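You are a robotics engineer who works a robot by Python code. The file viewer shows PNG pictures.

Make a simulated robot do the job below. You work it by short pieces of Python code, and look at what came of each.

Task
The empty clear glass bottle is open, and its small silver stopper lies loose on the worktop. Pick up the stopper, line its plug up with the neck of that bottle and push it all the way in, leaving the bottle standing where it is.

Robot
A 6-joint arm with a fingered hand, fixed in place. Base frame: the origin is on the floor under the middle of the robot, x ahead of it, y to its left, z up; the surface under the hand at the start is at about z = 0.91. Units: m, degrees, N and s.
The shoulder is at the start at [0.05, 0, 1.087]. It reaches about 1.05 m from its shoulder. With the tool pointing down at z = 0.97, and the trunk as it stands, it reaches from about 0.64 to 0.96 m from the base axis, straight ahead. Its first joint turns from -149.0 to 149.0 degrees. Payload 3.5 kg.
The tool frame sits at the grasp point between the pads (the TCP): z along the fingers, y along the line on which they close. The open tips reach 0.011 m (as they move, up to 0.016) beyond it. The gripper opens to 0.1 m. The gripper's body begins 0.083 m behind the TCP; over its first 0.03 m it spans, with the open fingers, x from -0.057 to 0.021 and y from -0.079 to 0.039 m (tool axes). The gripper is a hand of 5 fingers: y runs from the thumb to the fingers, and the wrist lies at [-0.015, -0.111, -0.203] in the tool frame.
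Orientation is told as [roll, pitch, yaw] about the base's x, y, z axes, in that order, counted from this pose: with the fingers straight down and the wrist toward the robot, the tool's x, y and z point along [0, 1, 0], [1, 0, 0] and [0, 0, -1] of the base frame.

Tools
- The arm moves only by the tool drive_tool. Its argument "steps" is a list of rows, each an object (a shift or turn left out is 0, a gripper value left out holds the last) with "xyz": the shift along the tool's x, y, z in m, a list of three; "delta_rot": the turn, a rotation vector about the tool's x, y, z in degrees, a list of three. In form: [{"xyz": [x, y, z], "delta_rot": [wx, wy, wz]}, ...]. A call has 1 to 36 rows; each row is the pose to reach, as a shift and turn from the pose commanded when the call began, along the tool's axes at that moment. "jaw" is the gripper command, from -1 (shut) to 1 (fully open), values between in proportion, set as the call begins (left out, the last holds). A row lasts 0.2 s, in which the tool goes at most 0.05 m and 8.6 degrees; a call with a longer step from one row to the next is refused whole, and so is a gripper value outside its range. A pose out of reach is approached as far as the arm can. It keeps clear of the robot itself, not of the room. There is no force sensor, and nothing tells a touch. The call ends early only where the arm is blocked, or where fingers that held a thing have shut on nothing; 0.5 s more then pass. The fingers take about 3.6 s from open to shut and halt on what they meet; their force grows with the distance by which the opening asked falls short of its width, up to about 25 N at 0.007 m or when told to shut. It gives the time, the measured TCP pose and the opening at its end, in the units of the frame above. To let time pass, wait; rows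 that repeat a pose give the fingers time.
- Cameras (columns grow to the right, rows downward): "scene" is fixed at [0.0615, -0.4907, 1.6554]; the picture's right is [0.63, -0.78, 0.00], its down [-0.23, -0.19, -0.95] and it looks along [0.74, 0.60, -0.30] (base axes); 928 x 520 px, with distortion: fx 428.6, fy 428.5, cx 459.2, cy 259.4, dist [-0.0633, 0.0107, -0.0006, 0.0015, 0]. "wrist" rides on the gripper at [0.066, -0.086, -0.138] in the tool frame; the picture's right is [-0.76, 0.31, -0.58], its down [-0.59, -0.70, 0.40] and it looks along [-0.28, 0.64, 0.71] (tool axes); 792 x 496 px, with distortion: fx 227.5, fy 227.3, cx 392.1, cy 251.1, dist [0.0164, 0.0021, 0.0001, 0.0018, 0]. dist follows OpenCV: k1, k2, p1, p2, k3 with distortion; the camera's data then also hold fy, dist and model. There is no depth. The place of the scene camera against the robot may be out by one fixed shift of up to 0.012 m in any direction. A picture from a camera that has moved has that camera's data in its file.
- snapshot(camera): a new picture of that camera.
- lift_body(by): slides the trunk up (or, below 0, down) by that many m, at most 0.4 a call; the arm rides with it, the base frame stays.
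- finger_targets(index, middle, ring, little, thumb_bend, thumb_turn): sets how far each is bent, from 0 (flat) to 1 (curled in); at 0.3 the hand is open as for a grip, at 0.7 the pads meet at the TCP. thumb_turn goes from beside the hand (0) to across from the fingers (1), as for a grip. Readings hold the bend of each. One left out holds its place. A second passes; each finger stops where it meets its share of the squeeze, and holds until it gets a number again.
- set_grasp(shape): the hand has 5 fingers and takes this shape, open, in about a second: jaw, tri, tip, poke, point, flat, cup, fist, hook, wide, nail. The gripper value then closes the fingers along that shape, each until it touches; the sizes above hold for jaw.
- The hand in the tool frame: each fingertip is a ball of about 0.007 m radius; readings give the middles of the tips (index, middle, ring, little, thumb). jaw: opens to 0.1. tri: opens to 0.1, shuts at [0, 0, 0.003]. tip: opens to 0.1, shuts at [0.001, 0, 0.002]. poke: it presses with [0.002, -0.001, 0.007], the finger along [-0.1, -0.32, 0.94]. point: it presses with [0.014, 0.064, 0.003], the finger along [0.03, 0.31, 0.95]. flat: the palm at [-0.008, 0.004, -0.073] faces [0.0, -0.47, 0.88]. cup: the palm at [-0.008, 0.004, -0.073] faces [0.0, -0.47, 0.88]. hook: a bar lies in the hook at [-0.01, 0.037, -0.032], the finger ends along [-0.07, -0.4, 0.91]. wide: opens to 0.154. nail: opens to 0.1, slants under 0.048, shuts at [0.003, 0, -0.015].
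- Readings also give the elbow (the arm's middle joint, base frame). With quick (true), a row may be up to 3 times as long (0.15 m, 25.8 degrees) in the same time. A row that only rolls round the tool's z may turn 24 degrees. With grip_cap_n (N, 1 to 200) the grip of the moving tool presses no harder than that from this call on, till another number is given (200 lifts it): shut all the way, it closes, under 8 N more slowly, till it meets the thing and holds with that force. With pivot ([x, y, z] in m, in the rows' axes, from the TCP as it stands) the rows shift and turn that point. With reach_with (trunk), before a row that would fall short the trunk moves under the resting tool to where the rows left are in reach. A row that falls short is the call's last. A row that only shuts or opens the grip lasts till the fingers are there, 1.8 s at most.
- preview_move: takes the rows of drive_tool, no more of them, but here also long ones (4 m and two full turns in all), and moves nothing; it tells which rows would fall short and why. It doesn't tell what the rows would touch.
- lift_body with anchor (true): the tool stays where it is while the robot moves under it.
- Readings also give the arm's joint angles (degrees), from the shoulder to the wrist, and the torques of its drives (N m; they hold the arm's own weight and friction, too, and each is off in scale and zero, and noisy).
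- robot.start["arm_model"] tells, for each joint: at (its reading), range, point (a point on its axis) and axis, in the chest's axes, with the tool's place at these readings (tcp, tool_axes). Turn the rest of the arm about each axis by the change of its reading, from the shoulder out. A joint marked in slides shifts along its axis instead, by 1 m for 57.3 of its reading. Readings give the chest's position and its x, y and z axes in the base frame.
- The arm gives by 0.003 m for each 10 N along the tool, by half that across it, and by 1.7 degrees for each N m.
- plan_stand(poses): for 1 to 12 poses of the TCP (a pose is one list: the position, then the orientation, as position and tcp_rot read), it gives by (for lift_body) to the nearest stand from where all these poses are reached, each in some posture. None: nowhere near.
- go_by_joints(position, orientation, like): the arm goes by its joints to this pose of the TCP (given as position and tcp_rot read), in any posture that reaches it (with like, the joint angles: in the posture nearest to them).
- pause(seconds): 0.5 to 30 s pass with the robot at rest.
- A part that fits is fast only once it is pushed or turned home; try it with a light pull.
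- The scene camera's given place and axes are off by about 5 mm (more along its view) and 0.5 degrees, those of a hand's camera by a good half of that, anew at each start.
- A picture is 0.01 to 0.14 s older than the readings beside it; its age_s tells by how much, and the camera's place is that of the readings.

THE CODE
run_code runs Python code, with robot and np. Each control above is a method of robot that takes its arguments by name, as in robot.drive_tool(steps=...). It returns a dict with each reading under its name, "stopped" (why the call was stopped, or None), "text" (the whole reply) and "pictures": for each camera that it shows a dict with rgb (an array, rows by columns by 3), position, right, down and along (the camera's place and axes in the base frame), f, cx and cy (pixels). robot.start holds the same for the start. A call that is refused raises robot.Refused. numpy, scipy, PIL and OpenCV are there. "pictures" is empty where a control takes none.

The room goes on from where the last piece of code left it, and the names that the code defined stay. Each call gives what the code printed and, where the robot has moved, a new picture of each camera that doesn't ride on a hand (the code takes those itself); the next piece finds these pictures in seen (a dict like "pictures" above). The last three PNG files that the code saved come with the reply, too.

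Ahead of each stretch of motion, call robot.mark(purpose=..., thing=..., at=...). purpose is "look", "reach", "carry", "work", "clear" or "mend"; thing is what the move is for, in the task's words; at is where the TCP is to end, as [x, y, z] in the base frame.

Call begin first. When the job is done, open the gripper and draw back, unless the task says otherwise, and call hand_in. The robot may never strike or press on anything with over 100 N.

Request:
begin()

```text
The code runs in /workdir/runs/start0.
time_s: 0.0
position: [0.5548, 0.4972, 1.2501]
tcp_rot: [0.0, 0.0, 0.0]
finger_gap: 0.1002
shape: jaw
bend: [0.3, 0.3, 0.3, 0.3, 0.3, 0.98]
fingertips: [[0.0064, 0.0545, -0.0001], [-0.0112, 0.0565, 0.004], [-0.0282, 0.0584, -0.0003], [-0.0438, 0.0525, -0.0207], [0.0002, -0.0577, 0.003]]
joint angles: [-50.6, 120.7, 0.0, 13.8, -27.8, -94.5, 41.8]
joint torques: [-0.33, 16.26, 0.42, 14.91, -0.64, 0.61, 0.06]
elbow: [0.3888, 0.4126, 1.4023]
trunk travel left (down, up): [-0.582, 0.128]
chest position: [0.0013, 0.0017, 1.0866]
chest axes: [[1.0, 0.0004, -0.0004], [-0.0004, 1.0, -0.0018], [0.0004, 0.0018, 1.0]]
at 0 s; pictures: scene
```

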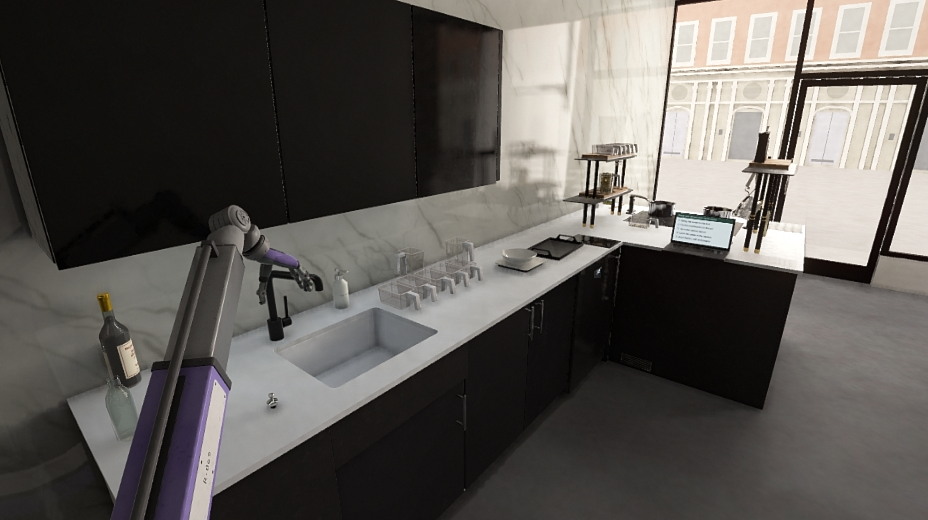

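```python
import cv2, json
from PIL import Image
print({k:(v if k!='pictures' else None) for k,v in robot.start.items()})
s=robot.snapshot(camera='scene'); w=robot.snapshot(camera='wrist')
print(s.keys())
S=s['pictures']['scene']; W=w['pictures']['wrist']
print({k:v for k,v in S.items() if k!='rgb'}); print({k:v for k,v in W.items() if k!='rgb'})
def crop(P,x0,y0,x1,y1,k,name):
    im=Image.fromarray(np.asarray(P['rgb']).astype(np.uint8)).crop((x0,y0,x1,y1)).resize((int((x1-x0)*k),int((y1-y0)*k)),Image.BICUBIC); im.save(name)
crop(S,60,270,340,460,4,'a.png')
crop(W,0,0,792,496,1.6,'b.png')
crop(S,252,382,292,422,20,'c.png')
```

```text
{'stopped': None, 'text': 'time_s: 0.0\nposition: [0.5548, 0.4972, 1.2501]\ntcp_rot: [0.0, 0.0, 0.0]\nfinger_gap: 0.1002\nshape: jaw\nbend: [0.3, 0.3, 0.3, 0.3, 0.3, 0.98]\nfingertips: [[0.0064, 0.0545, -0.0001], [-0.0112, 0.0565, 0.004], [-0.0282, 0.0584, -0.0003], [-0.0438, 0.0525, -0.0207], [0.0002, -0.0577, 0.003]]\njoint angles: [-50.6, 120.7, 0.0, 13.8, -27.8, -94.5, 41.8]\njoint torques: [-0.33, 16.26, 0.42, 14.91, -0.64, 0.61, 0.06]\nelbow: [0.3888, 0.4126, 1.4023]\ntrunk travel left (down, up): [-0.582, 0.128]\nchest position: [0.0013, 0.0017, 1.0866]\nchest axes: [[1.0, 0.0004, -0.0004], [-0.0004, 1.0, -0.0018], [0.0004, 0.0018, 1.0]]', 'time_s': 0.0, 'position': [0.5548, 0.4972, 1.2501], 'tcp_rot': [0.0, 0.0, 0.0], 'finger_gap': 0.1002, 'shape': 'jaw', 'bend': [0.3, 0.3, 0.3, 0.3, 0.3, 0.98], 'fingertips': [[0.0064, 0.0545, -0.0001], [-0.0112, 0.0565, 0.004], [-0.0282, 0.0584, -0.0003], [-0.0438, 0.0525, -0.0207], [0.0002, -0.0577, 0.003]], 'joint angles': [-50.6, 120.7, 0.0, 13.8, -27.8, -94.5, 41.8], 'joint torques': [-0.33, 16.26, 0.42, 14.91, -0.64, 0.61, 0.06], 'elbow': [0.3888, 0.4126, 1.4023], 'trunk travel left (down, up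)': [-0.582, 0.128], 'chest position': [0.0013, 0.0017, 1.0866], 'chest axes': [[1.0, 0.0004, -0.0004], [-0.0004, 1.0, -0.0018], [0.0004, 0.0018, 1.0]], 'pictures': None, 'arm_model': {'at': [-50.65, 120.72, 0.0, 13.77, -27.79, -94.55, 41.84], 'range': [[-147.0, 147.0], [38.0, 138.0], [0.0, 0.0], [0.0, 19.0], [-164.0, 164.0], [-115.0, 115.0], [-172.0, 172.0]], 'point': [[0.0496, -0.0018, -0.1297], [0.0496, -0.002, 0.0003], [0.2457, 0.237, 0.1848], [0.3876, 0.4098, 0.3182], [0.3876, 0.4098, 0.3182], [0.4421, 0.4762, 0.3694], [0.4812, 0.4763, 0.3175]], 'axis': [[0.0004, 0.0018, -1.0], [0.7733, -0.6341, -0.0009], [0.0, 0.0, 0.0], [0.5449, 0.6638, 0.5123], [0.5449, 0.6638, 0.5123], [0.5329, -0.7459, 0.3996], [0.6022, 0.0025, -0.7983]], 'slides': [False, False, False, True, False, False, False], 'tcp': [0.5534, 0.4918, 0.1666], 'tool_axes': [[-0.0005, 1.0, 0.0028], [1.0, 0.0005, 0.0005], [0.0005, 0.0028, -1.0]]}}
dict_keys(['stopped', 'text', 'taken', 'pictures'])
{'position': array([ 0.0615, -0.4907,  1.6554]), 'right': array([ 0.6303, -0.7764,  0.    ]), 'down': array([-0.2307, -0.1873, -0.9548]), 'along': array([ 0.7413,  0.6018, -0.2972]), 'f': 428.6, 'cx': 459.2, 'cy': 259.4, 'fy': 428.5, 'dist': array([-0.0633,  0.0107, -0.0006,  0.0015,  0.    ]), 'model': 'radial', 'age_s': 0.047}
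{'position': array([0.4674, 0.5611, 1.3894]), 'right': array([ 0.3064, -0.7568,  0.5774]), 'down': array([-0.7027, -0.589 , -0.399 ]), 'along': array([ 0.642 , -0.2835, -0.7123]), 'f': 227.5, 'cx': 392.1, 'cy': 251.1, 'fy': 227.3, 'dist': array([0.0164, 0.0021, 0.0001, 0.0018, 0.    ]), 'model': 'radial', 'age_s': 0.025}
at 0 s; pictures: a.png, b.png, c.png
```

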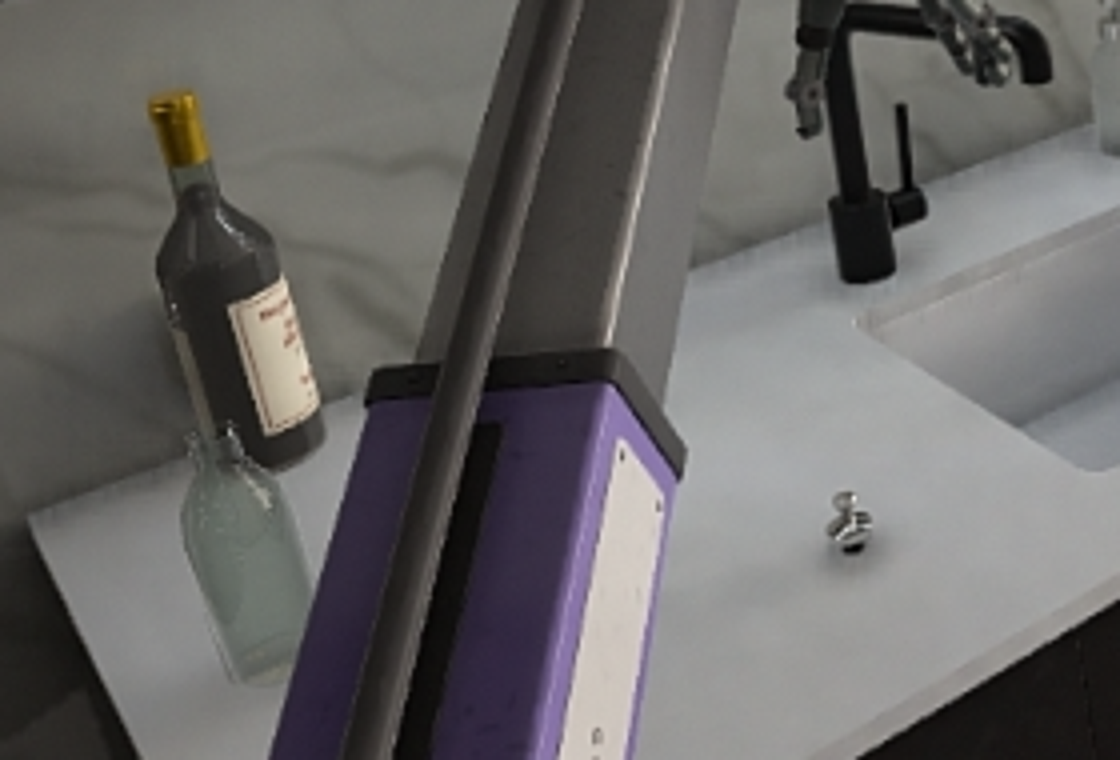

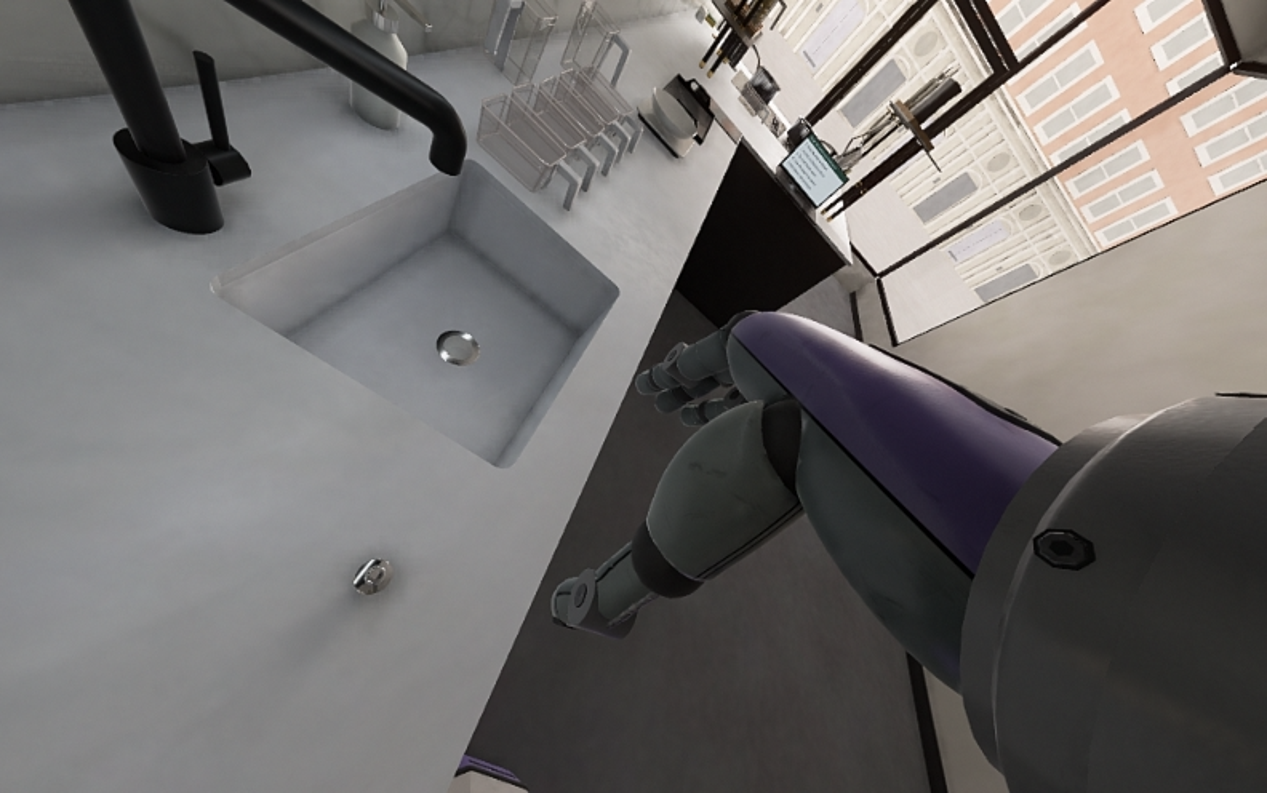

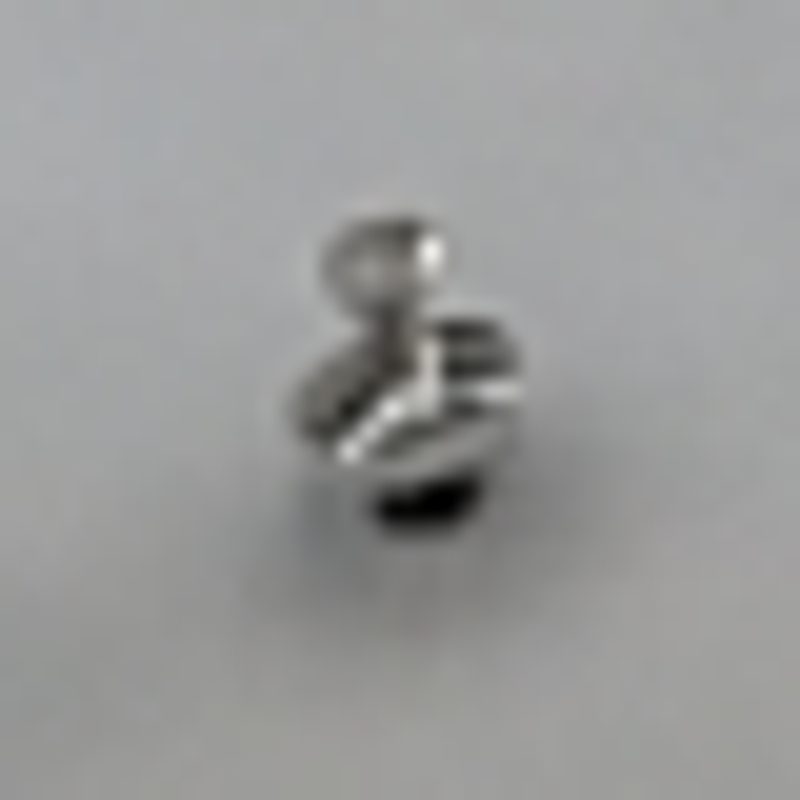

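```python
from scipy.spatial.transform import Rotation as Rot
def Kof(P): return np.array([[P['f'],0,P['cx']],[0,P.get('fy',P['f']),P['cy']],[0,0,1.]])
def Rof(P): return np.array([P['right'],P['down'],P['along']]).T
def ray(P,u,v):
    n=cv2.undistortPointsIter(np.array([[[u,v]]],float),Kof(P),np.array(P['dist']),None,None,(3,100,1e-9))[0,0]
    d=Rof(P)@np.array([n[0],n[1],1.]); return np.array(P['position'],float),d/np.linalg.norm(d)
def proj(P,X):
    X=np.atleast_2d(np.array(X,float)); c=(X-np.array(P['position']))@Rof(P)
    return cv2.projectPoints(c,np.zeros(3),np.zeros(3),Kof(P),np.array(P['dist']))[0][:,0]
def onz(P,u,v,z):
    o,d=ray(P,u,v); return o+d*(z-o[2])/d[2]
def tri(obs):
    A=np.zeros((3,3));b=np.zeros(3);rs=[]
    for P,u,v in obs:
        o,d=ray(P,u,v);M=np.eye(3)-np.outer(d,d);A+=M;b+=M@o;rs.append((o,M))
    X=np.linalg.solve(A,b); return X,[float(np.linalg.norm(M@(X-o))) for o,M in rs]
np.set_printoptions(precision=4,suppress=True)
S0,W0=S,W
crop(W,212,340,252,380,20,'a.png')
crop(S,90,360,160,450,10,'b.png')
print(tri([(S,271.9,401.3),(W,232.5,360)]))
print(onz(S,273,407.5,.91), onz(S,127,436,.91), onz(S,128,381,.91))
# sink corners and tap base
print(tri([(S,276.5,336),(W,119,137)]))
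print(tri([(S,275,350),(W,131,180)]))
print(tri([(S,333,387),(W,314,292)]))
print(tri([(S,438,332),(W,387,181)]))
```

```text
(array([0.5048, 0.5469, 0.929 ]), [0.0038316823069418204, 0.003831682306942091])
[0.5077 0.5438 0.91  ] [0.194  0.7186 0.91  ] [0.27   1.0161 0.91  ]
(array([0.7144, 0.9044, 0.9286]), [0.004866586389241607, 0.004866586389241549])
(array([0.6737, 0.8508, 0.9071]), [0.006969700903742686, 0.006969700903742931])
(array([0.6718, 0.4967, 0.9109]), [0.0041489260524838105, 0.004148926052483864])
(array([1.1456, 0.4934, 0.9113]), [0.0014293187105743998, 0.001429318710574234])
at 0 s; pictures: a.png, b.png
```

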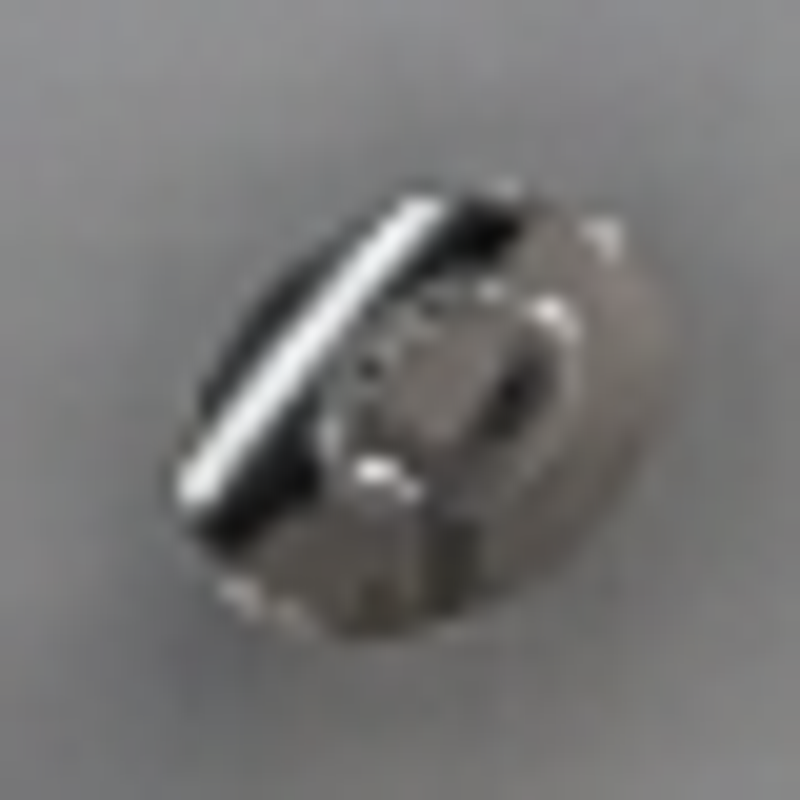

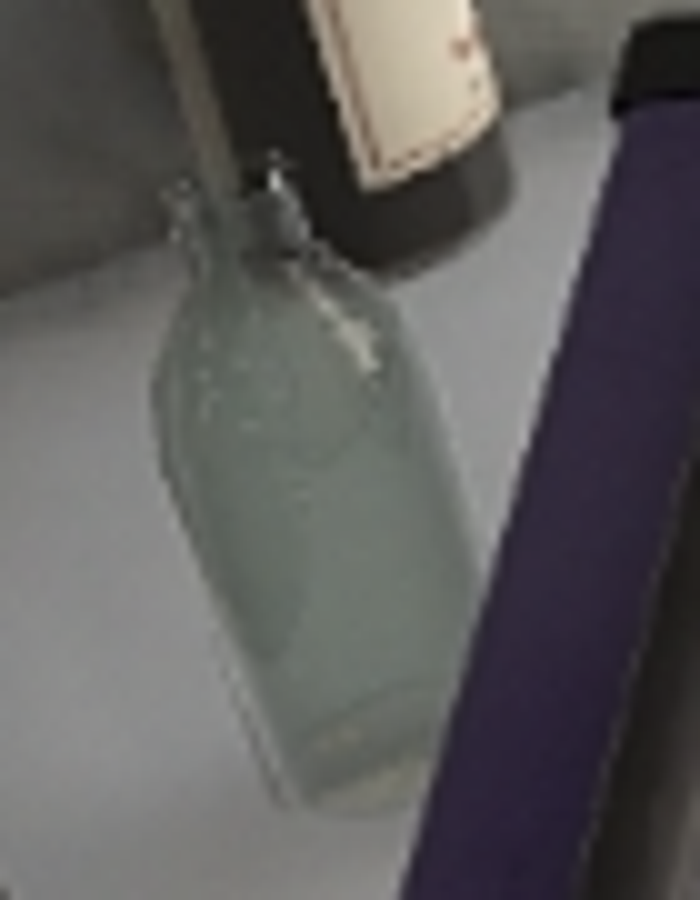

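```python
def cropg(P,x0,y0,x1,y1,k,name,g=0.6):
    a=(np.asarray(P['rgb'])/255.)**g*255
    crop({'rgb':a},x0,y0,x1,y1,k,name)
cropg(S,0,150,200,300,6,'a.png')
print('back edge',onz(S,67,399,.91),onz(S,147,370,.91),onz(S,233,337,.91),onz(S,330,302,.91))
print('front edge',onz(S,215,487,.91),onz(S,340,415,.91))
s2=robot.snapshot(camera='scene')['pictures']['scene']
print(np.abs(s2['rgb'].astype(int)-S['rgb']).mean())
```

```text
back edge [0.1178 1.0432 0.91  ] [0.3316 1.044  0.91  ] [0.625  1.0599 0.91  ] [1.0607 1.063  0.91  ]
front edge [0.2773 0.3756 0.91  ] [0.6106 0.373  0.91  ]
0.8256437886825818
at 0 s; pictures: a.png
```

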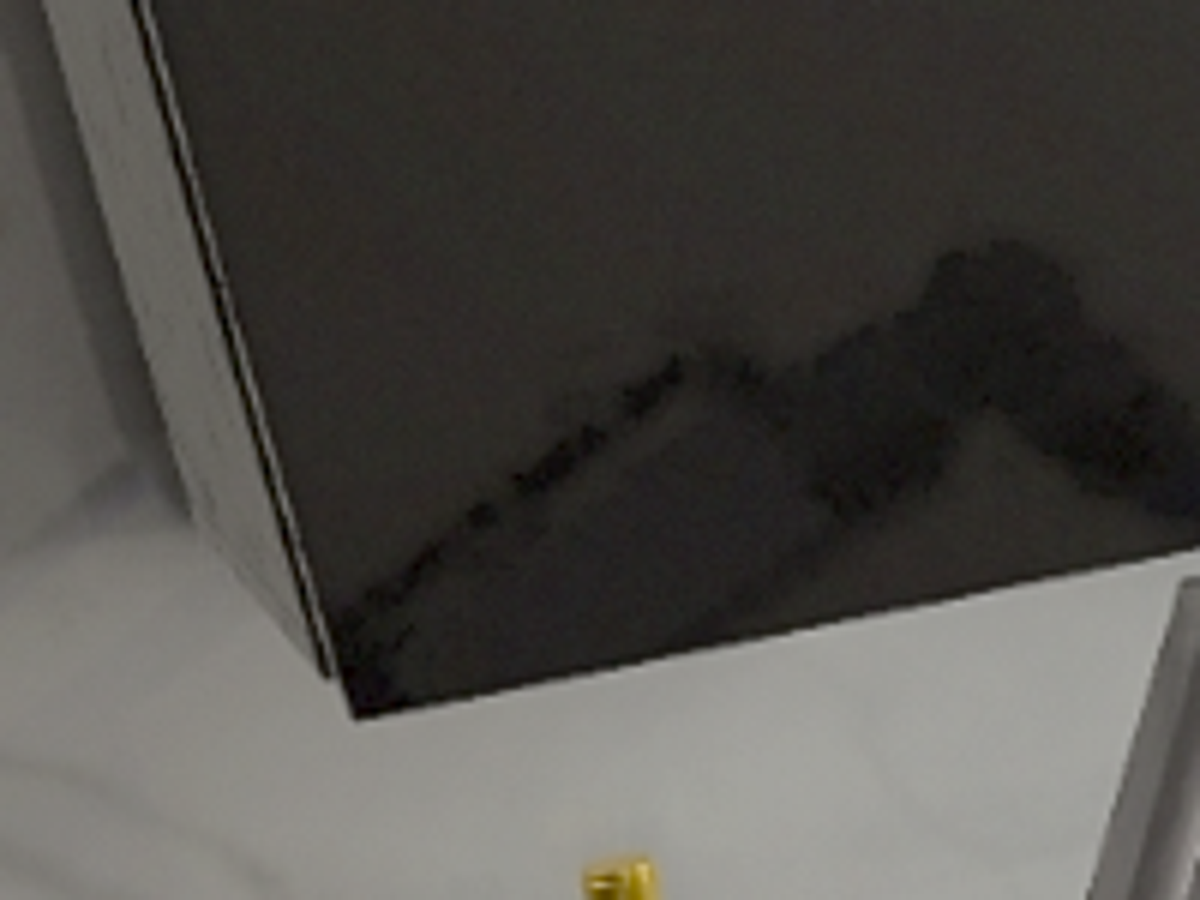

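```python
def ony(P,u,v,y):
    o,d=ray(P,u,v); return o+d*(y-o[1])/d[1]
b=ony(S,32,236.5,1.05);print(b)
print(onz(S,54.3,262.5,b[2]), [ony(S,59,269.5,y) for y in (0.65,0.7,0.75)])
print([ony(S,500,182,y) for y in (0.65,0.7,0.75)])
def avg(cam,n=8):
    ps=[robot.snapshot(camera=cam)['pictures'][cam] for i in range(n)]
    P=dict(ps[-1]); P['rgb']=np.mean([p['rgb'].astype(float) for p in ps],0); return P
S=avg('scene');W=avg('wrist');S0,W0=S,W
crop(S,95,365,135,405,20,'a.png')
crop(S,257,386,287,416,30,'b.png')
print('base',onz(S,126,436,.91))
for y in (0.70,0.72,0.74): print(ony(S,111.7,377,y))
print('wine', onz(S,128.5,380,.91), ony(S,103,294,1.0))
```

```text
[0.1515 1.05   1.3945]
[0.1536 0.688  1.3945] [array([0.1549, 0.65  , 1.3867]), array([0.159 , 0.7   , 1.3749]), array([0.1631, 0.75  , 1.3631])]
[array([1.7738, 0.65  , 1.4028]), array([1.8489, 0.7   , 1.3917]), array([1.9239, 0.75  , 1.3806])]
base [0.1922 0.7206 0.91  ]
[0.197  0.7    1.0916]
[0.1993 0.72   1.0821]
[0.2016 0.74   1.0726]
wine [0.2727 1.0215 0.91  ] [0.2651 1.     1.2086]
at 0 s; pictures: a.png, b.png
```

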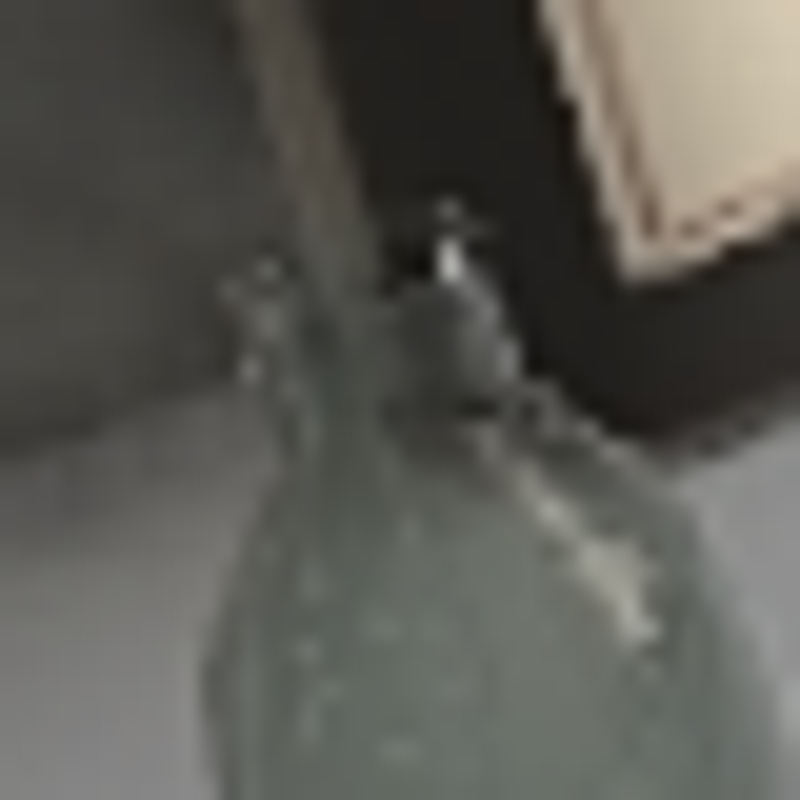

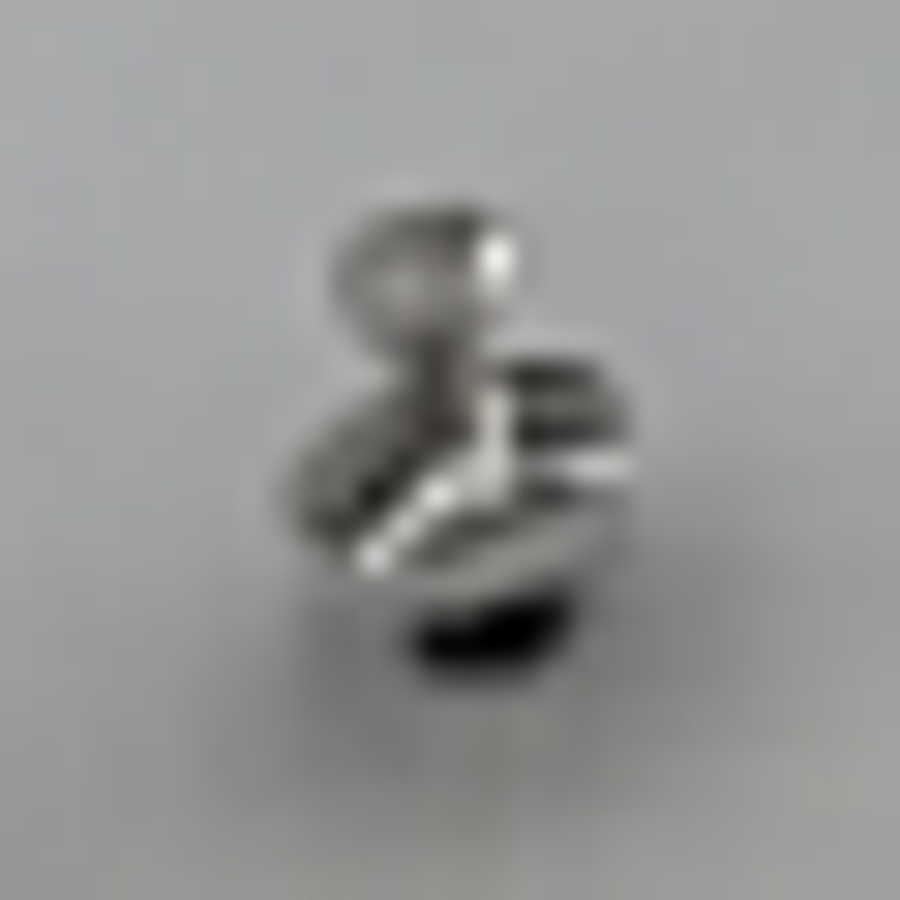

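```python
from PIL import ImageDraw
R0=np.array([[0,1,0],[1,0,0],[0,0,-1.]]).T
def Rtool(rpy): return Rot.from_euler('xyz',rpy,degrees=True).as_matrix()@R0
def rpy_of(R): return Rot.from_matrix(R@R0.T).as_euler('xyz',degrees=True)
def view(P,box,k,name,pts=(),curves=(),g=1.0):
    x0,y0,x1,y1=box
    a=np.clip((np.asarray(P['rgb'])/255.)**g*255,0,255).astype(np.uint8)
    im=Image.fromarray(a).crop(box).resize((int((x1-x0)*k),int((y1-y0)*k)),Image.BICUBIC);d=ImageDraw.Draw(im)
    f=lambda uv:((uv[0]+.5-x0)*k,(uv[1]+.5-y0)*k)
    for X in pts:
        x,y=f(proj(P,X)[0]); d.line((x-5,y,x+5,y),fill='red');d.line((x,y-5,x,y+5),fill='red')
    for C in curves:
        d.line([f(q) for q in proj(P,C)],fill='lime')
    im.save(name)
def circ(c,r,n=(0,0,1)):
    n=np.array(n,float);n/=np.linalg.norm(n);a=np.cross(n,[1,0.1,0.02]);a/=np.linalg.norm(a);b=np.cross(n,a)
    t=np.linspace(0,2*np.pi,49)[:,None];return np.array(c)+r*(np.cos(t)*a+np.sin(t)*b)
def ball(P,c,r): return circ(c,r,np.array(c)-P['position'])
st=robot.start;p=np.array(st['position']);R=Rtool(st['tcp_rot'])
wr=p+R@np.array([-0.015,-0.111,-0.203]);tips=[p+R@np.array(t) for t in st['fingertips']]
view(S,(180,190,340,320),7,'a.png',pts=[wr]+tips,curves=[ball(S,wr,.05)],g=.7)
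view(W,(320,170,560,420),4,'b.png',pts=tips+[p],curves=[ball(W,t,.007) for t in tips],g=.6)
```

```text
at 0 s; pictures: a.png, b.png
```

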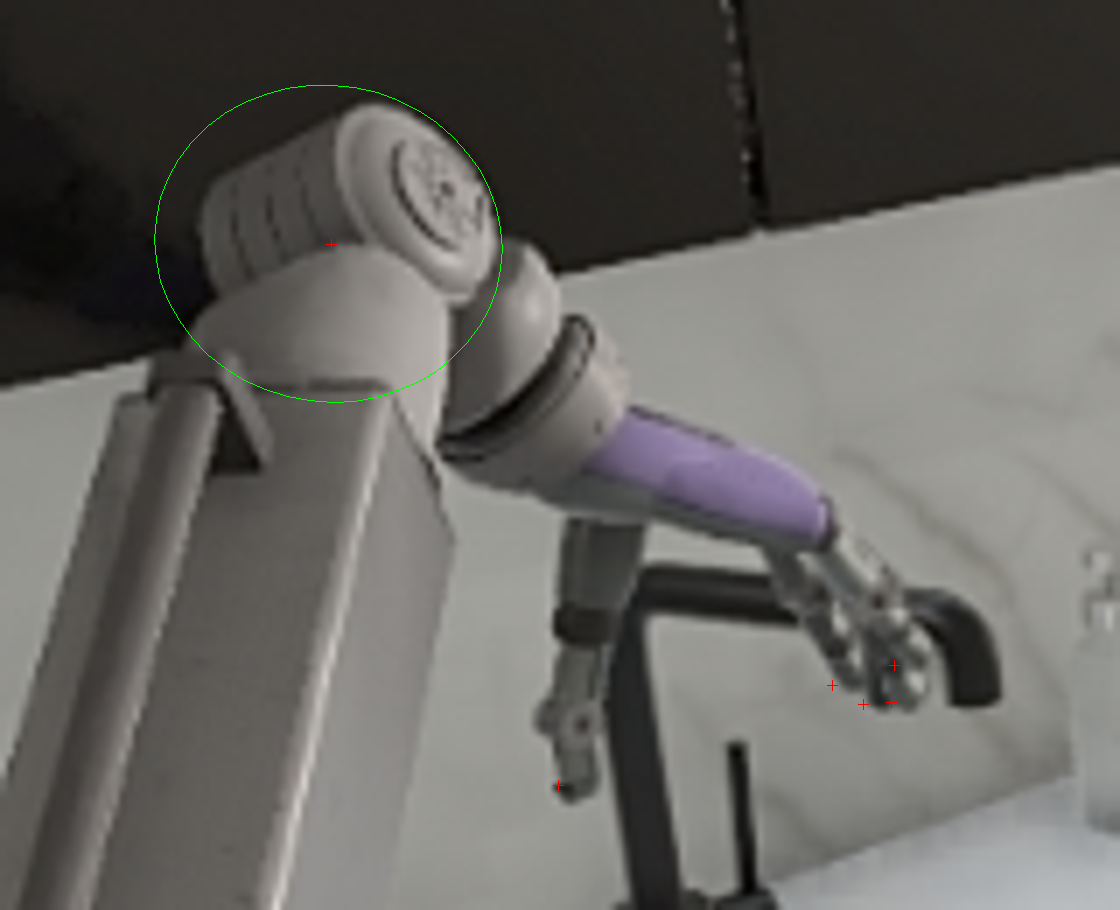

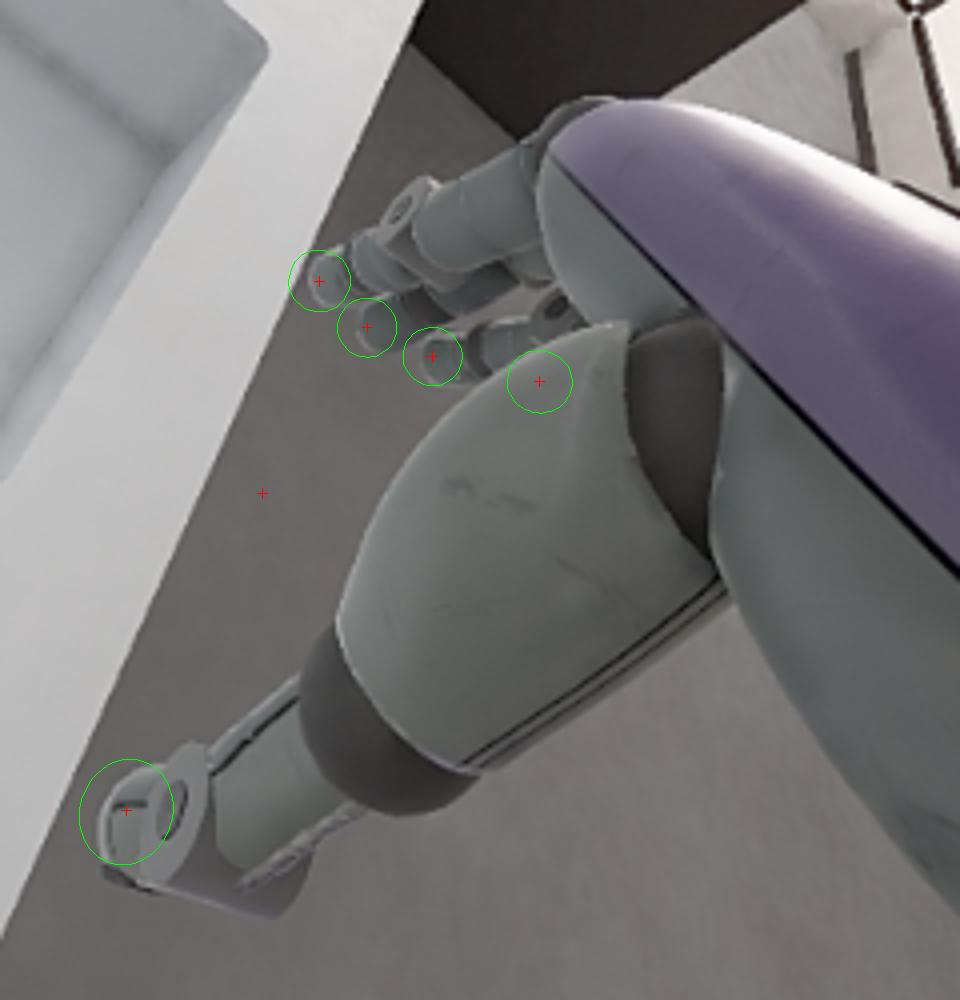

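```python
cmd_p=np.array(robot.start['position'],float); cmd_R=Rtool([0,0,0])
log=[]
def rows_to(p,R=None,n=None,vmax=0.035,hold=0):
    p=np.array(p,float);R=cmd_R if R is None else R
    d=cmd_R.T@(p-cmd_p); rv=Rot.from_matrix(cmd_R.T@R).as_rotvec(degrees=True)
    if n is None: n=int(max(2,np.ceil(1.5*np.linalg.norm(d)/vmax),np.ceil(1.5*np.linalg.norm(rv)/7)))
    t=np.arange(1,n+1)/n; s=3*t*t-2*t**3
    rows=[{'xyz':(d*k).tolist(),'delta_rot':(rv*k).tolist()} for k in s]
    return rows+[rows[-1]]*hold
def show(r):
    print({k:r.get(k) for k in ('stopped','time_s','position','tcp_rot','finger_gap','bend','fingertips','joint angles','joint torques','chest position')})
def move(p,R=None,n=None,vmax=0.035,hold=0,**kw):
    global cmd_p,cmd_R
    r=robot.drive_tool(steps=rows_to(p,R,n,vmax,hold),**kw)
    cmd_p=np.array(p,float); cmd_R=cmd_R if R is None else R
    log.append((cmd_p.copy(),r)); print('cmd',cmd_p); show(r); return r
print(robot.preview_move(steps=[rows_to(q,n=1)[0] for q in ([0.505,0.549,1.01],[0.505,0.549,0.935],[0.505,0.549,1.0],[0.29,0.685,1.115],[0.2,0.75,1.115],[0.2,0.75,1.07])])['text'])
robot.mark(purpose='reach',thing='small silver stopper',at=[0.505,0.549,0.938])
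r=robot.set_grasp(shape='tri');show(r)
r1=move([0.505,0.549,1.02],jaw=0.25)
print(r1['pictures'].keys())
W1=avg('wrist');S1=avg('scene');print(W1['position'])
c=np.array([0.505,0.547,0.93]);u,v=proj(W1,c)[0].astype(int)
view(W1,(0,0,792,496),1.5,'a.png',pts=[c])
view(W1,(u-35,v-35,u+35,v+35),14,'b.png');print(u,v)
```

```text
every row is in reach
fingertips at the last pose, as now bent (base frame): [[0.254, 0.754, 1.072], [0.256, 0.737, 1.068], [0.256, 0.72, 1.072], [0.252, 0.705, 1.093], [0.141, 0.748, 1.069]]
{'stopped': None, 'time_s': 0.9, 'position': [0.5553, 0.4968, 1.2501], 'tcp_rot': [0.0, 0.0, 0.0], 'finger_gap': 0.0998, 'bend': [0.31, 0.3, 0.9, 0.92, 0.29, 0.98], 'fingertips': [[0.0086, 0.0543, 0.0005], [-0.0085, 0.057, 0.0035], [-0.0244, -0.0148, -0.0349], [-0.0345, -0.0142, -0.0416], [0.0002, -0.0577, 0.003]], 'joint angles': [-50.6, 120.7, 0.0, 13.8, -27.8, -94.6, 41.8], 'joint torques': [-0.29, 16.35, 0.58, 15.3, -0.6, 0.57, 0.03], 'chest position': [0.0013, 0.0017, 1.0866]}
cmd [0.505 0.549 1.02 ]
{'stopped': None, 'time_s': 4.2, 'position': [0.5029, 0.5474, 1.0219], 'tcp_rot': [0.0, 0.0, 0.0], 'finger_gap': 0.0635, 'bend': [0.44, 0.45, 0.94, 0.96, 0.46, 0.99], 'fingertips': [[0.0085, 0.0388, 0.0036], [-0.009, 0.0391, 0.0035], [-0.0236, -0.0176, -0.0409], [-0.0329, -0.016, -0.0479], [0.0001, -0.0385, 0.0034]], 'joint angles': [-57.2, 102.5, 0.0, 9.5, -30.7, -81.6, 56.0], 'joint torques': [-0.36, 16.77, 0.54, 7.66, -0.7, 0.4, 0.05], 'chest position': [0.0012, 0.0018, 1.0866]}
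dict_keys([])
[0.4151 0.6127 1.1606]
338 314
at 4 s; pictures: scene, a.png, b.png
```

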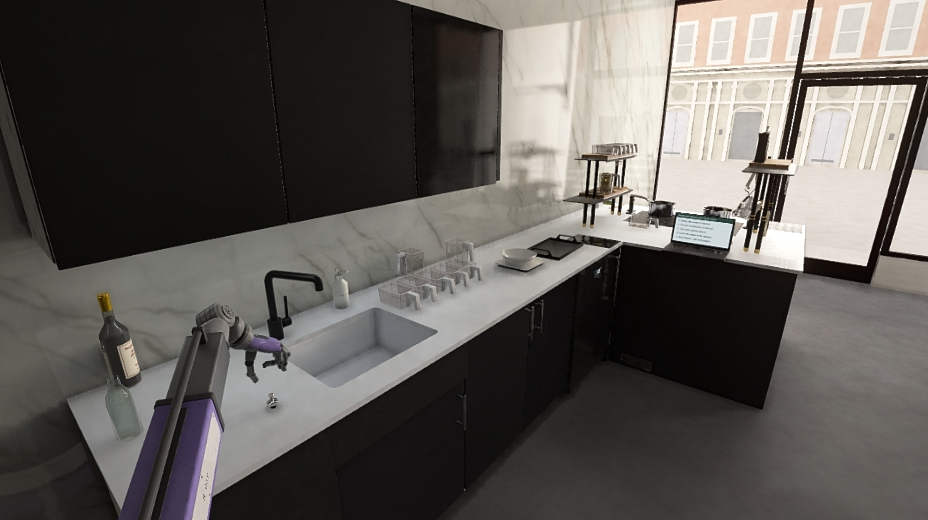

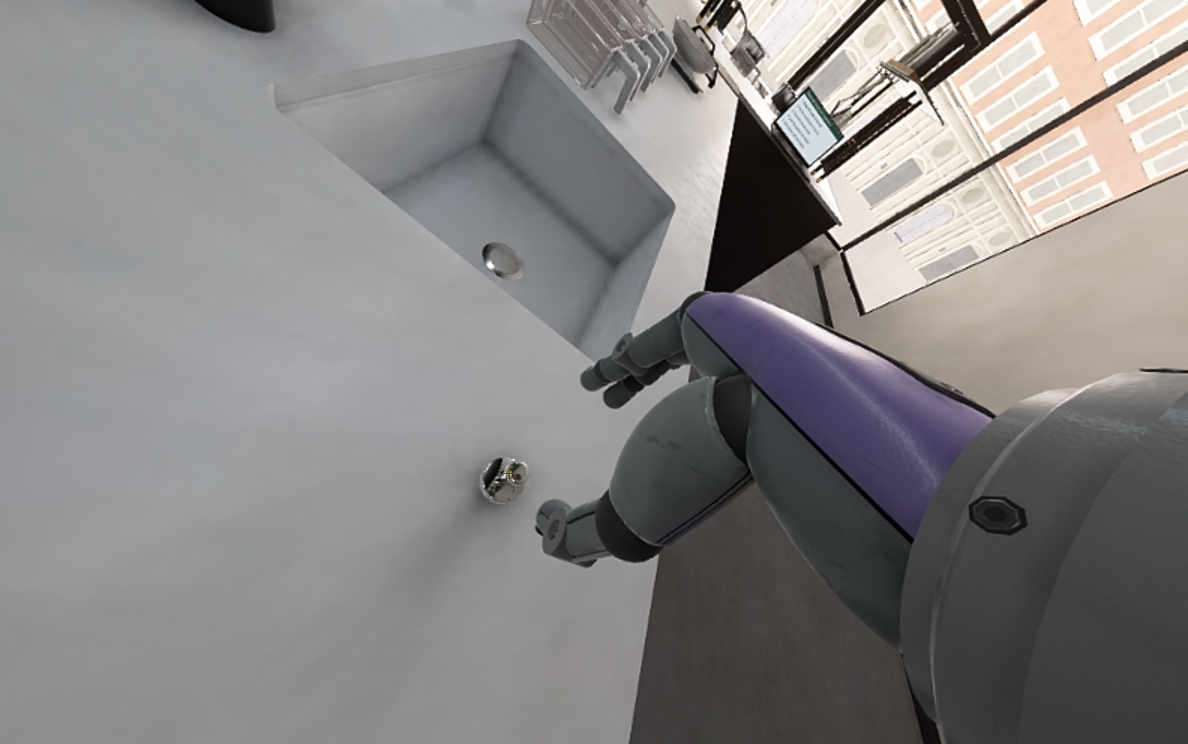

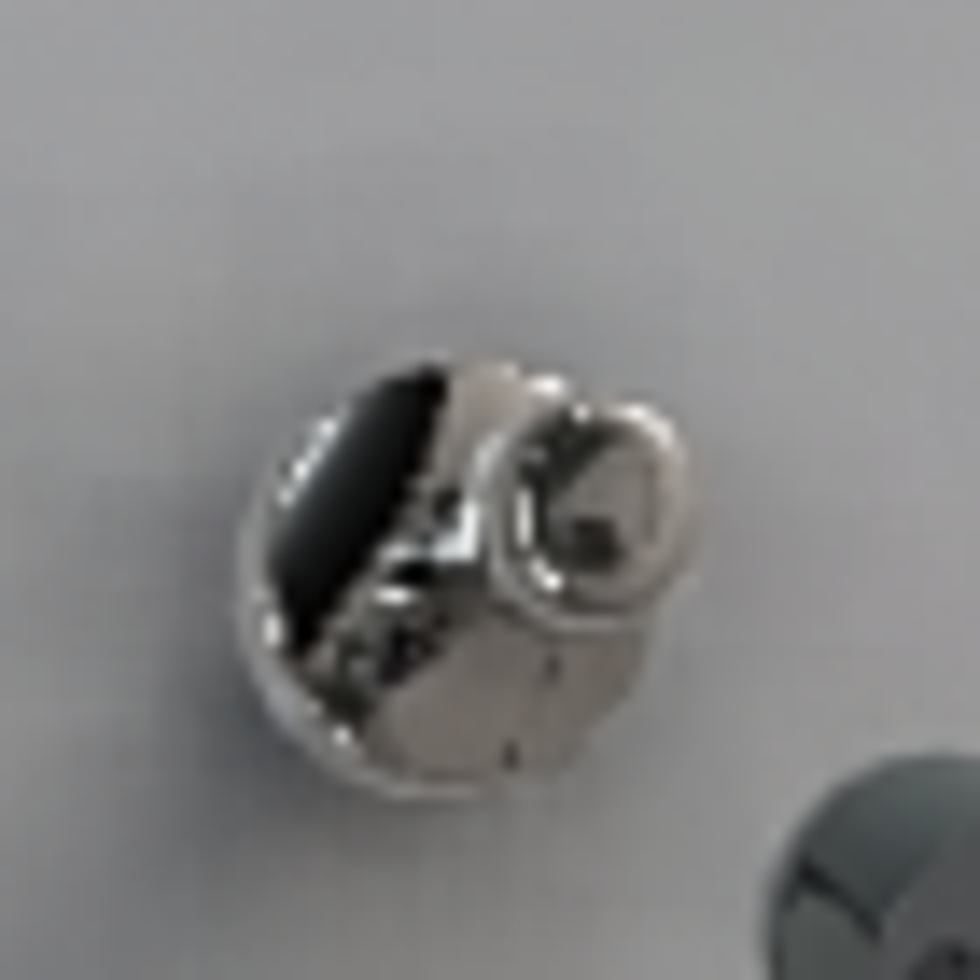

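```python
print({k:W1[k] for k in ('right','down','along')})
F=tri([(W0,233.1,360.1),(W1,335,319.6)]);K=tri([(W0,234,359.35),(W1,344.6,315.3)]);print(F,K)
print(tri([(S0,271.7,401.3),(W1,335,319.6)]),tri([(S0,270.8,394.8),(W1,344.6,315.3)]))
for uv in [(270.8,392.5),(270.8,394.8),(271.7,401.0),(272.8,406.7)]: print(ony(S0,*uv,0.547))
print('sink',tri([(W0,131,180),(W1,179.5,57)]),tri([(W0,387,181),(W1,450,138)]))
cF=F[0];
view(W1,(303,279,373,349),14,'b.png',curves=[circ(cF,.016),circ(K[0],.008)])
view(S1,(95,365,155,445),12,'a.png',g=.8)
```

```text
{'right': array([ 0.3068, -0.7558,  0.5785]), 'down': array([-0.7023, -0.59  , -0.3984]), 'along': array([ 0.6423, -0.284 , -0.7118])}
(array([0.5015, 0.5469, 0.9231]), [0.00047894813766705954, 0.0004789481376673338]) (array([0.5009, 0.5473, 0.9482]), [0.0005008451130018236, 0.0005008451130018752])
(array([0.5041, 0.5468, 0.9276]), [0.004322588352430447, 0.0043225883524305]) (array([0.5047, 0.5461, 0.9489]), [0.004138416842901447, 0.00413841684290145])
[0.5101 0.547  0.9566]
[0.509  0.547  0.9497]
[0.5086 0.547  0.9296]
[0.5089 0.547  0.9105]
sink (array([0.6575, 0.8408, 0.9282]), [0.0012748274536339749, 0.0012748274536340679]) (array([1.1444, 0.4906, 0.9094]), [0.0029555215812730523, 0.0029555215812729725])
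at 4 s; pictures: b.png, a.png
```

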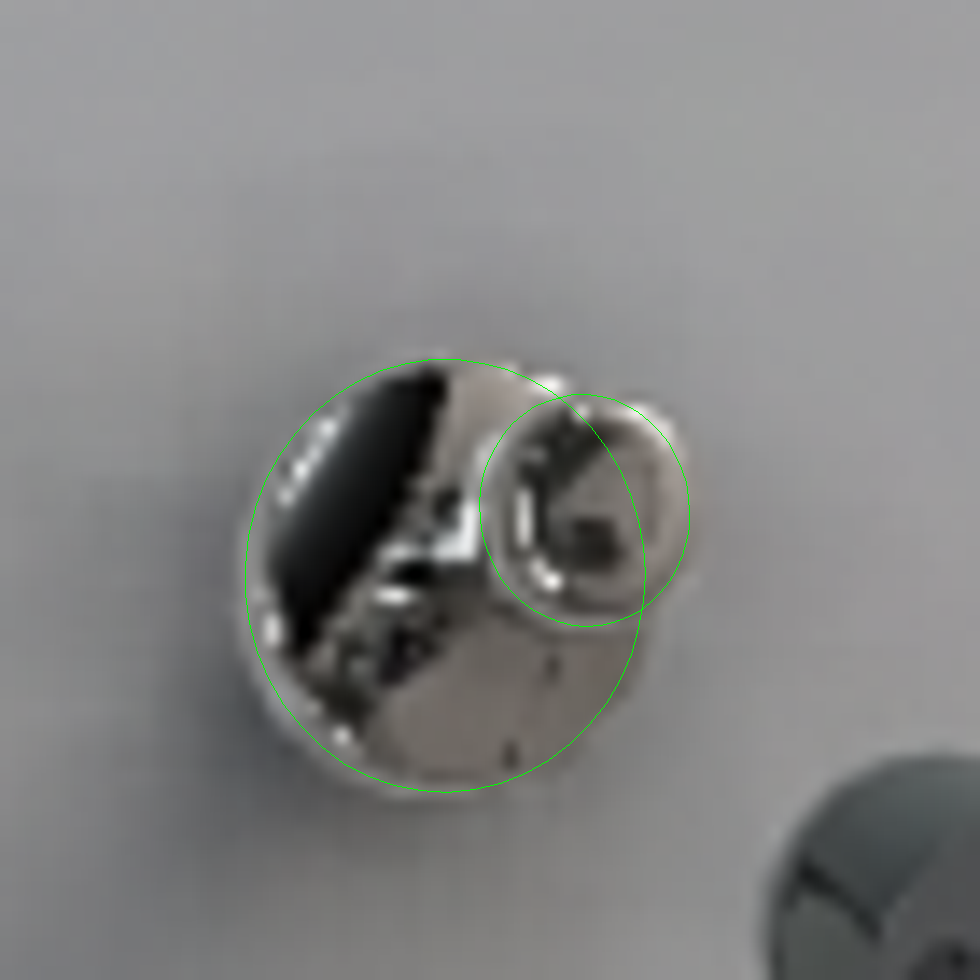

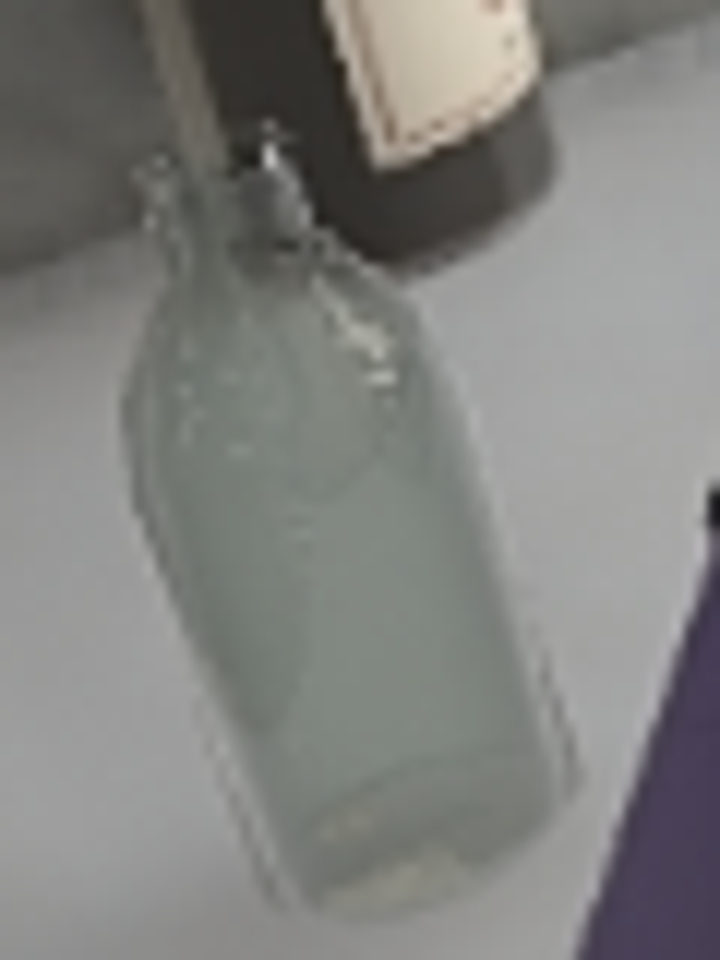

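```python
def tipsof(r): 
    p=np.array(r['position']);R=Rtool(r['tcp_rot']);return [p+R@np.array(t) for t in r['fingertips']]
T=tipsof(r1);T=[T[0],T[1],T[4]]
view(W1,(335,210,475,390),6,'a.png',pts=T,curves=[ball(W1,t,.007) for t in T],g=.7)
view(S1,(230,340,310,420),12,'b.png',pts=T,curves=[ball(S1,t,.007) for t in T],g=.7)
print(robot.snapshot(camera='wrist')['text'])
print(robot.preview_move(steps=[{'xyz':[0,0,0]}]))
```

```text
taken
{'stopped': None, 'text': 'every row is in reach\nfingertips at the last pose, as now bent (base frame): [[0.543, 0.556, 1.018], [0.543, 0.538, 1.018], [0.487, 0.523, 1.063], [0.488, 0.514, 1.07], [0.465, 0.547, 1.019]]', 'every row is in reach': '', 'fingertips at the last pose, as now bent (base frame)': [[0.543, 0.556, 1.018], [0.543, 0.538, 1.018], [0.487, 0.523, 1.063], [0.488, 0.514, 1.07], [0.465, 0.547, 1.019]], 'pictures': {}}
at 4 s; pictures: scene, a.png, b.png
```

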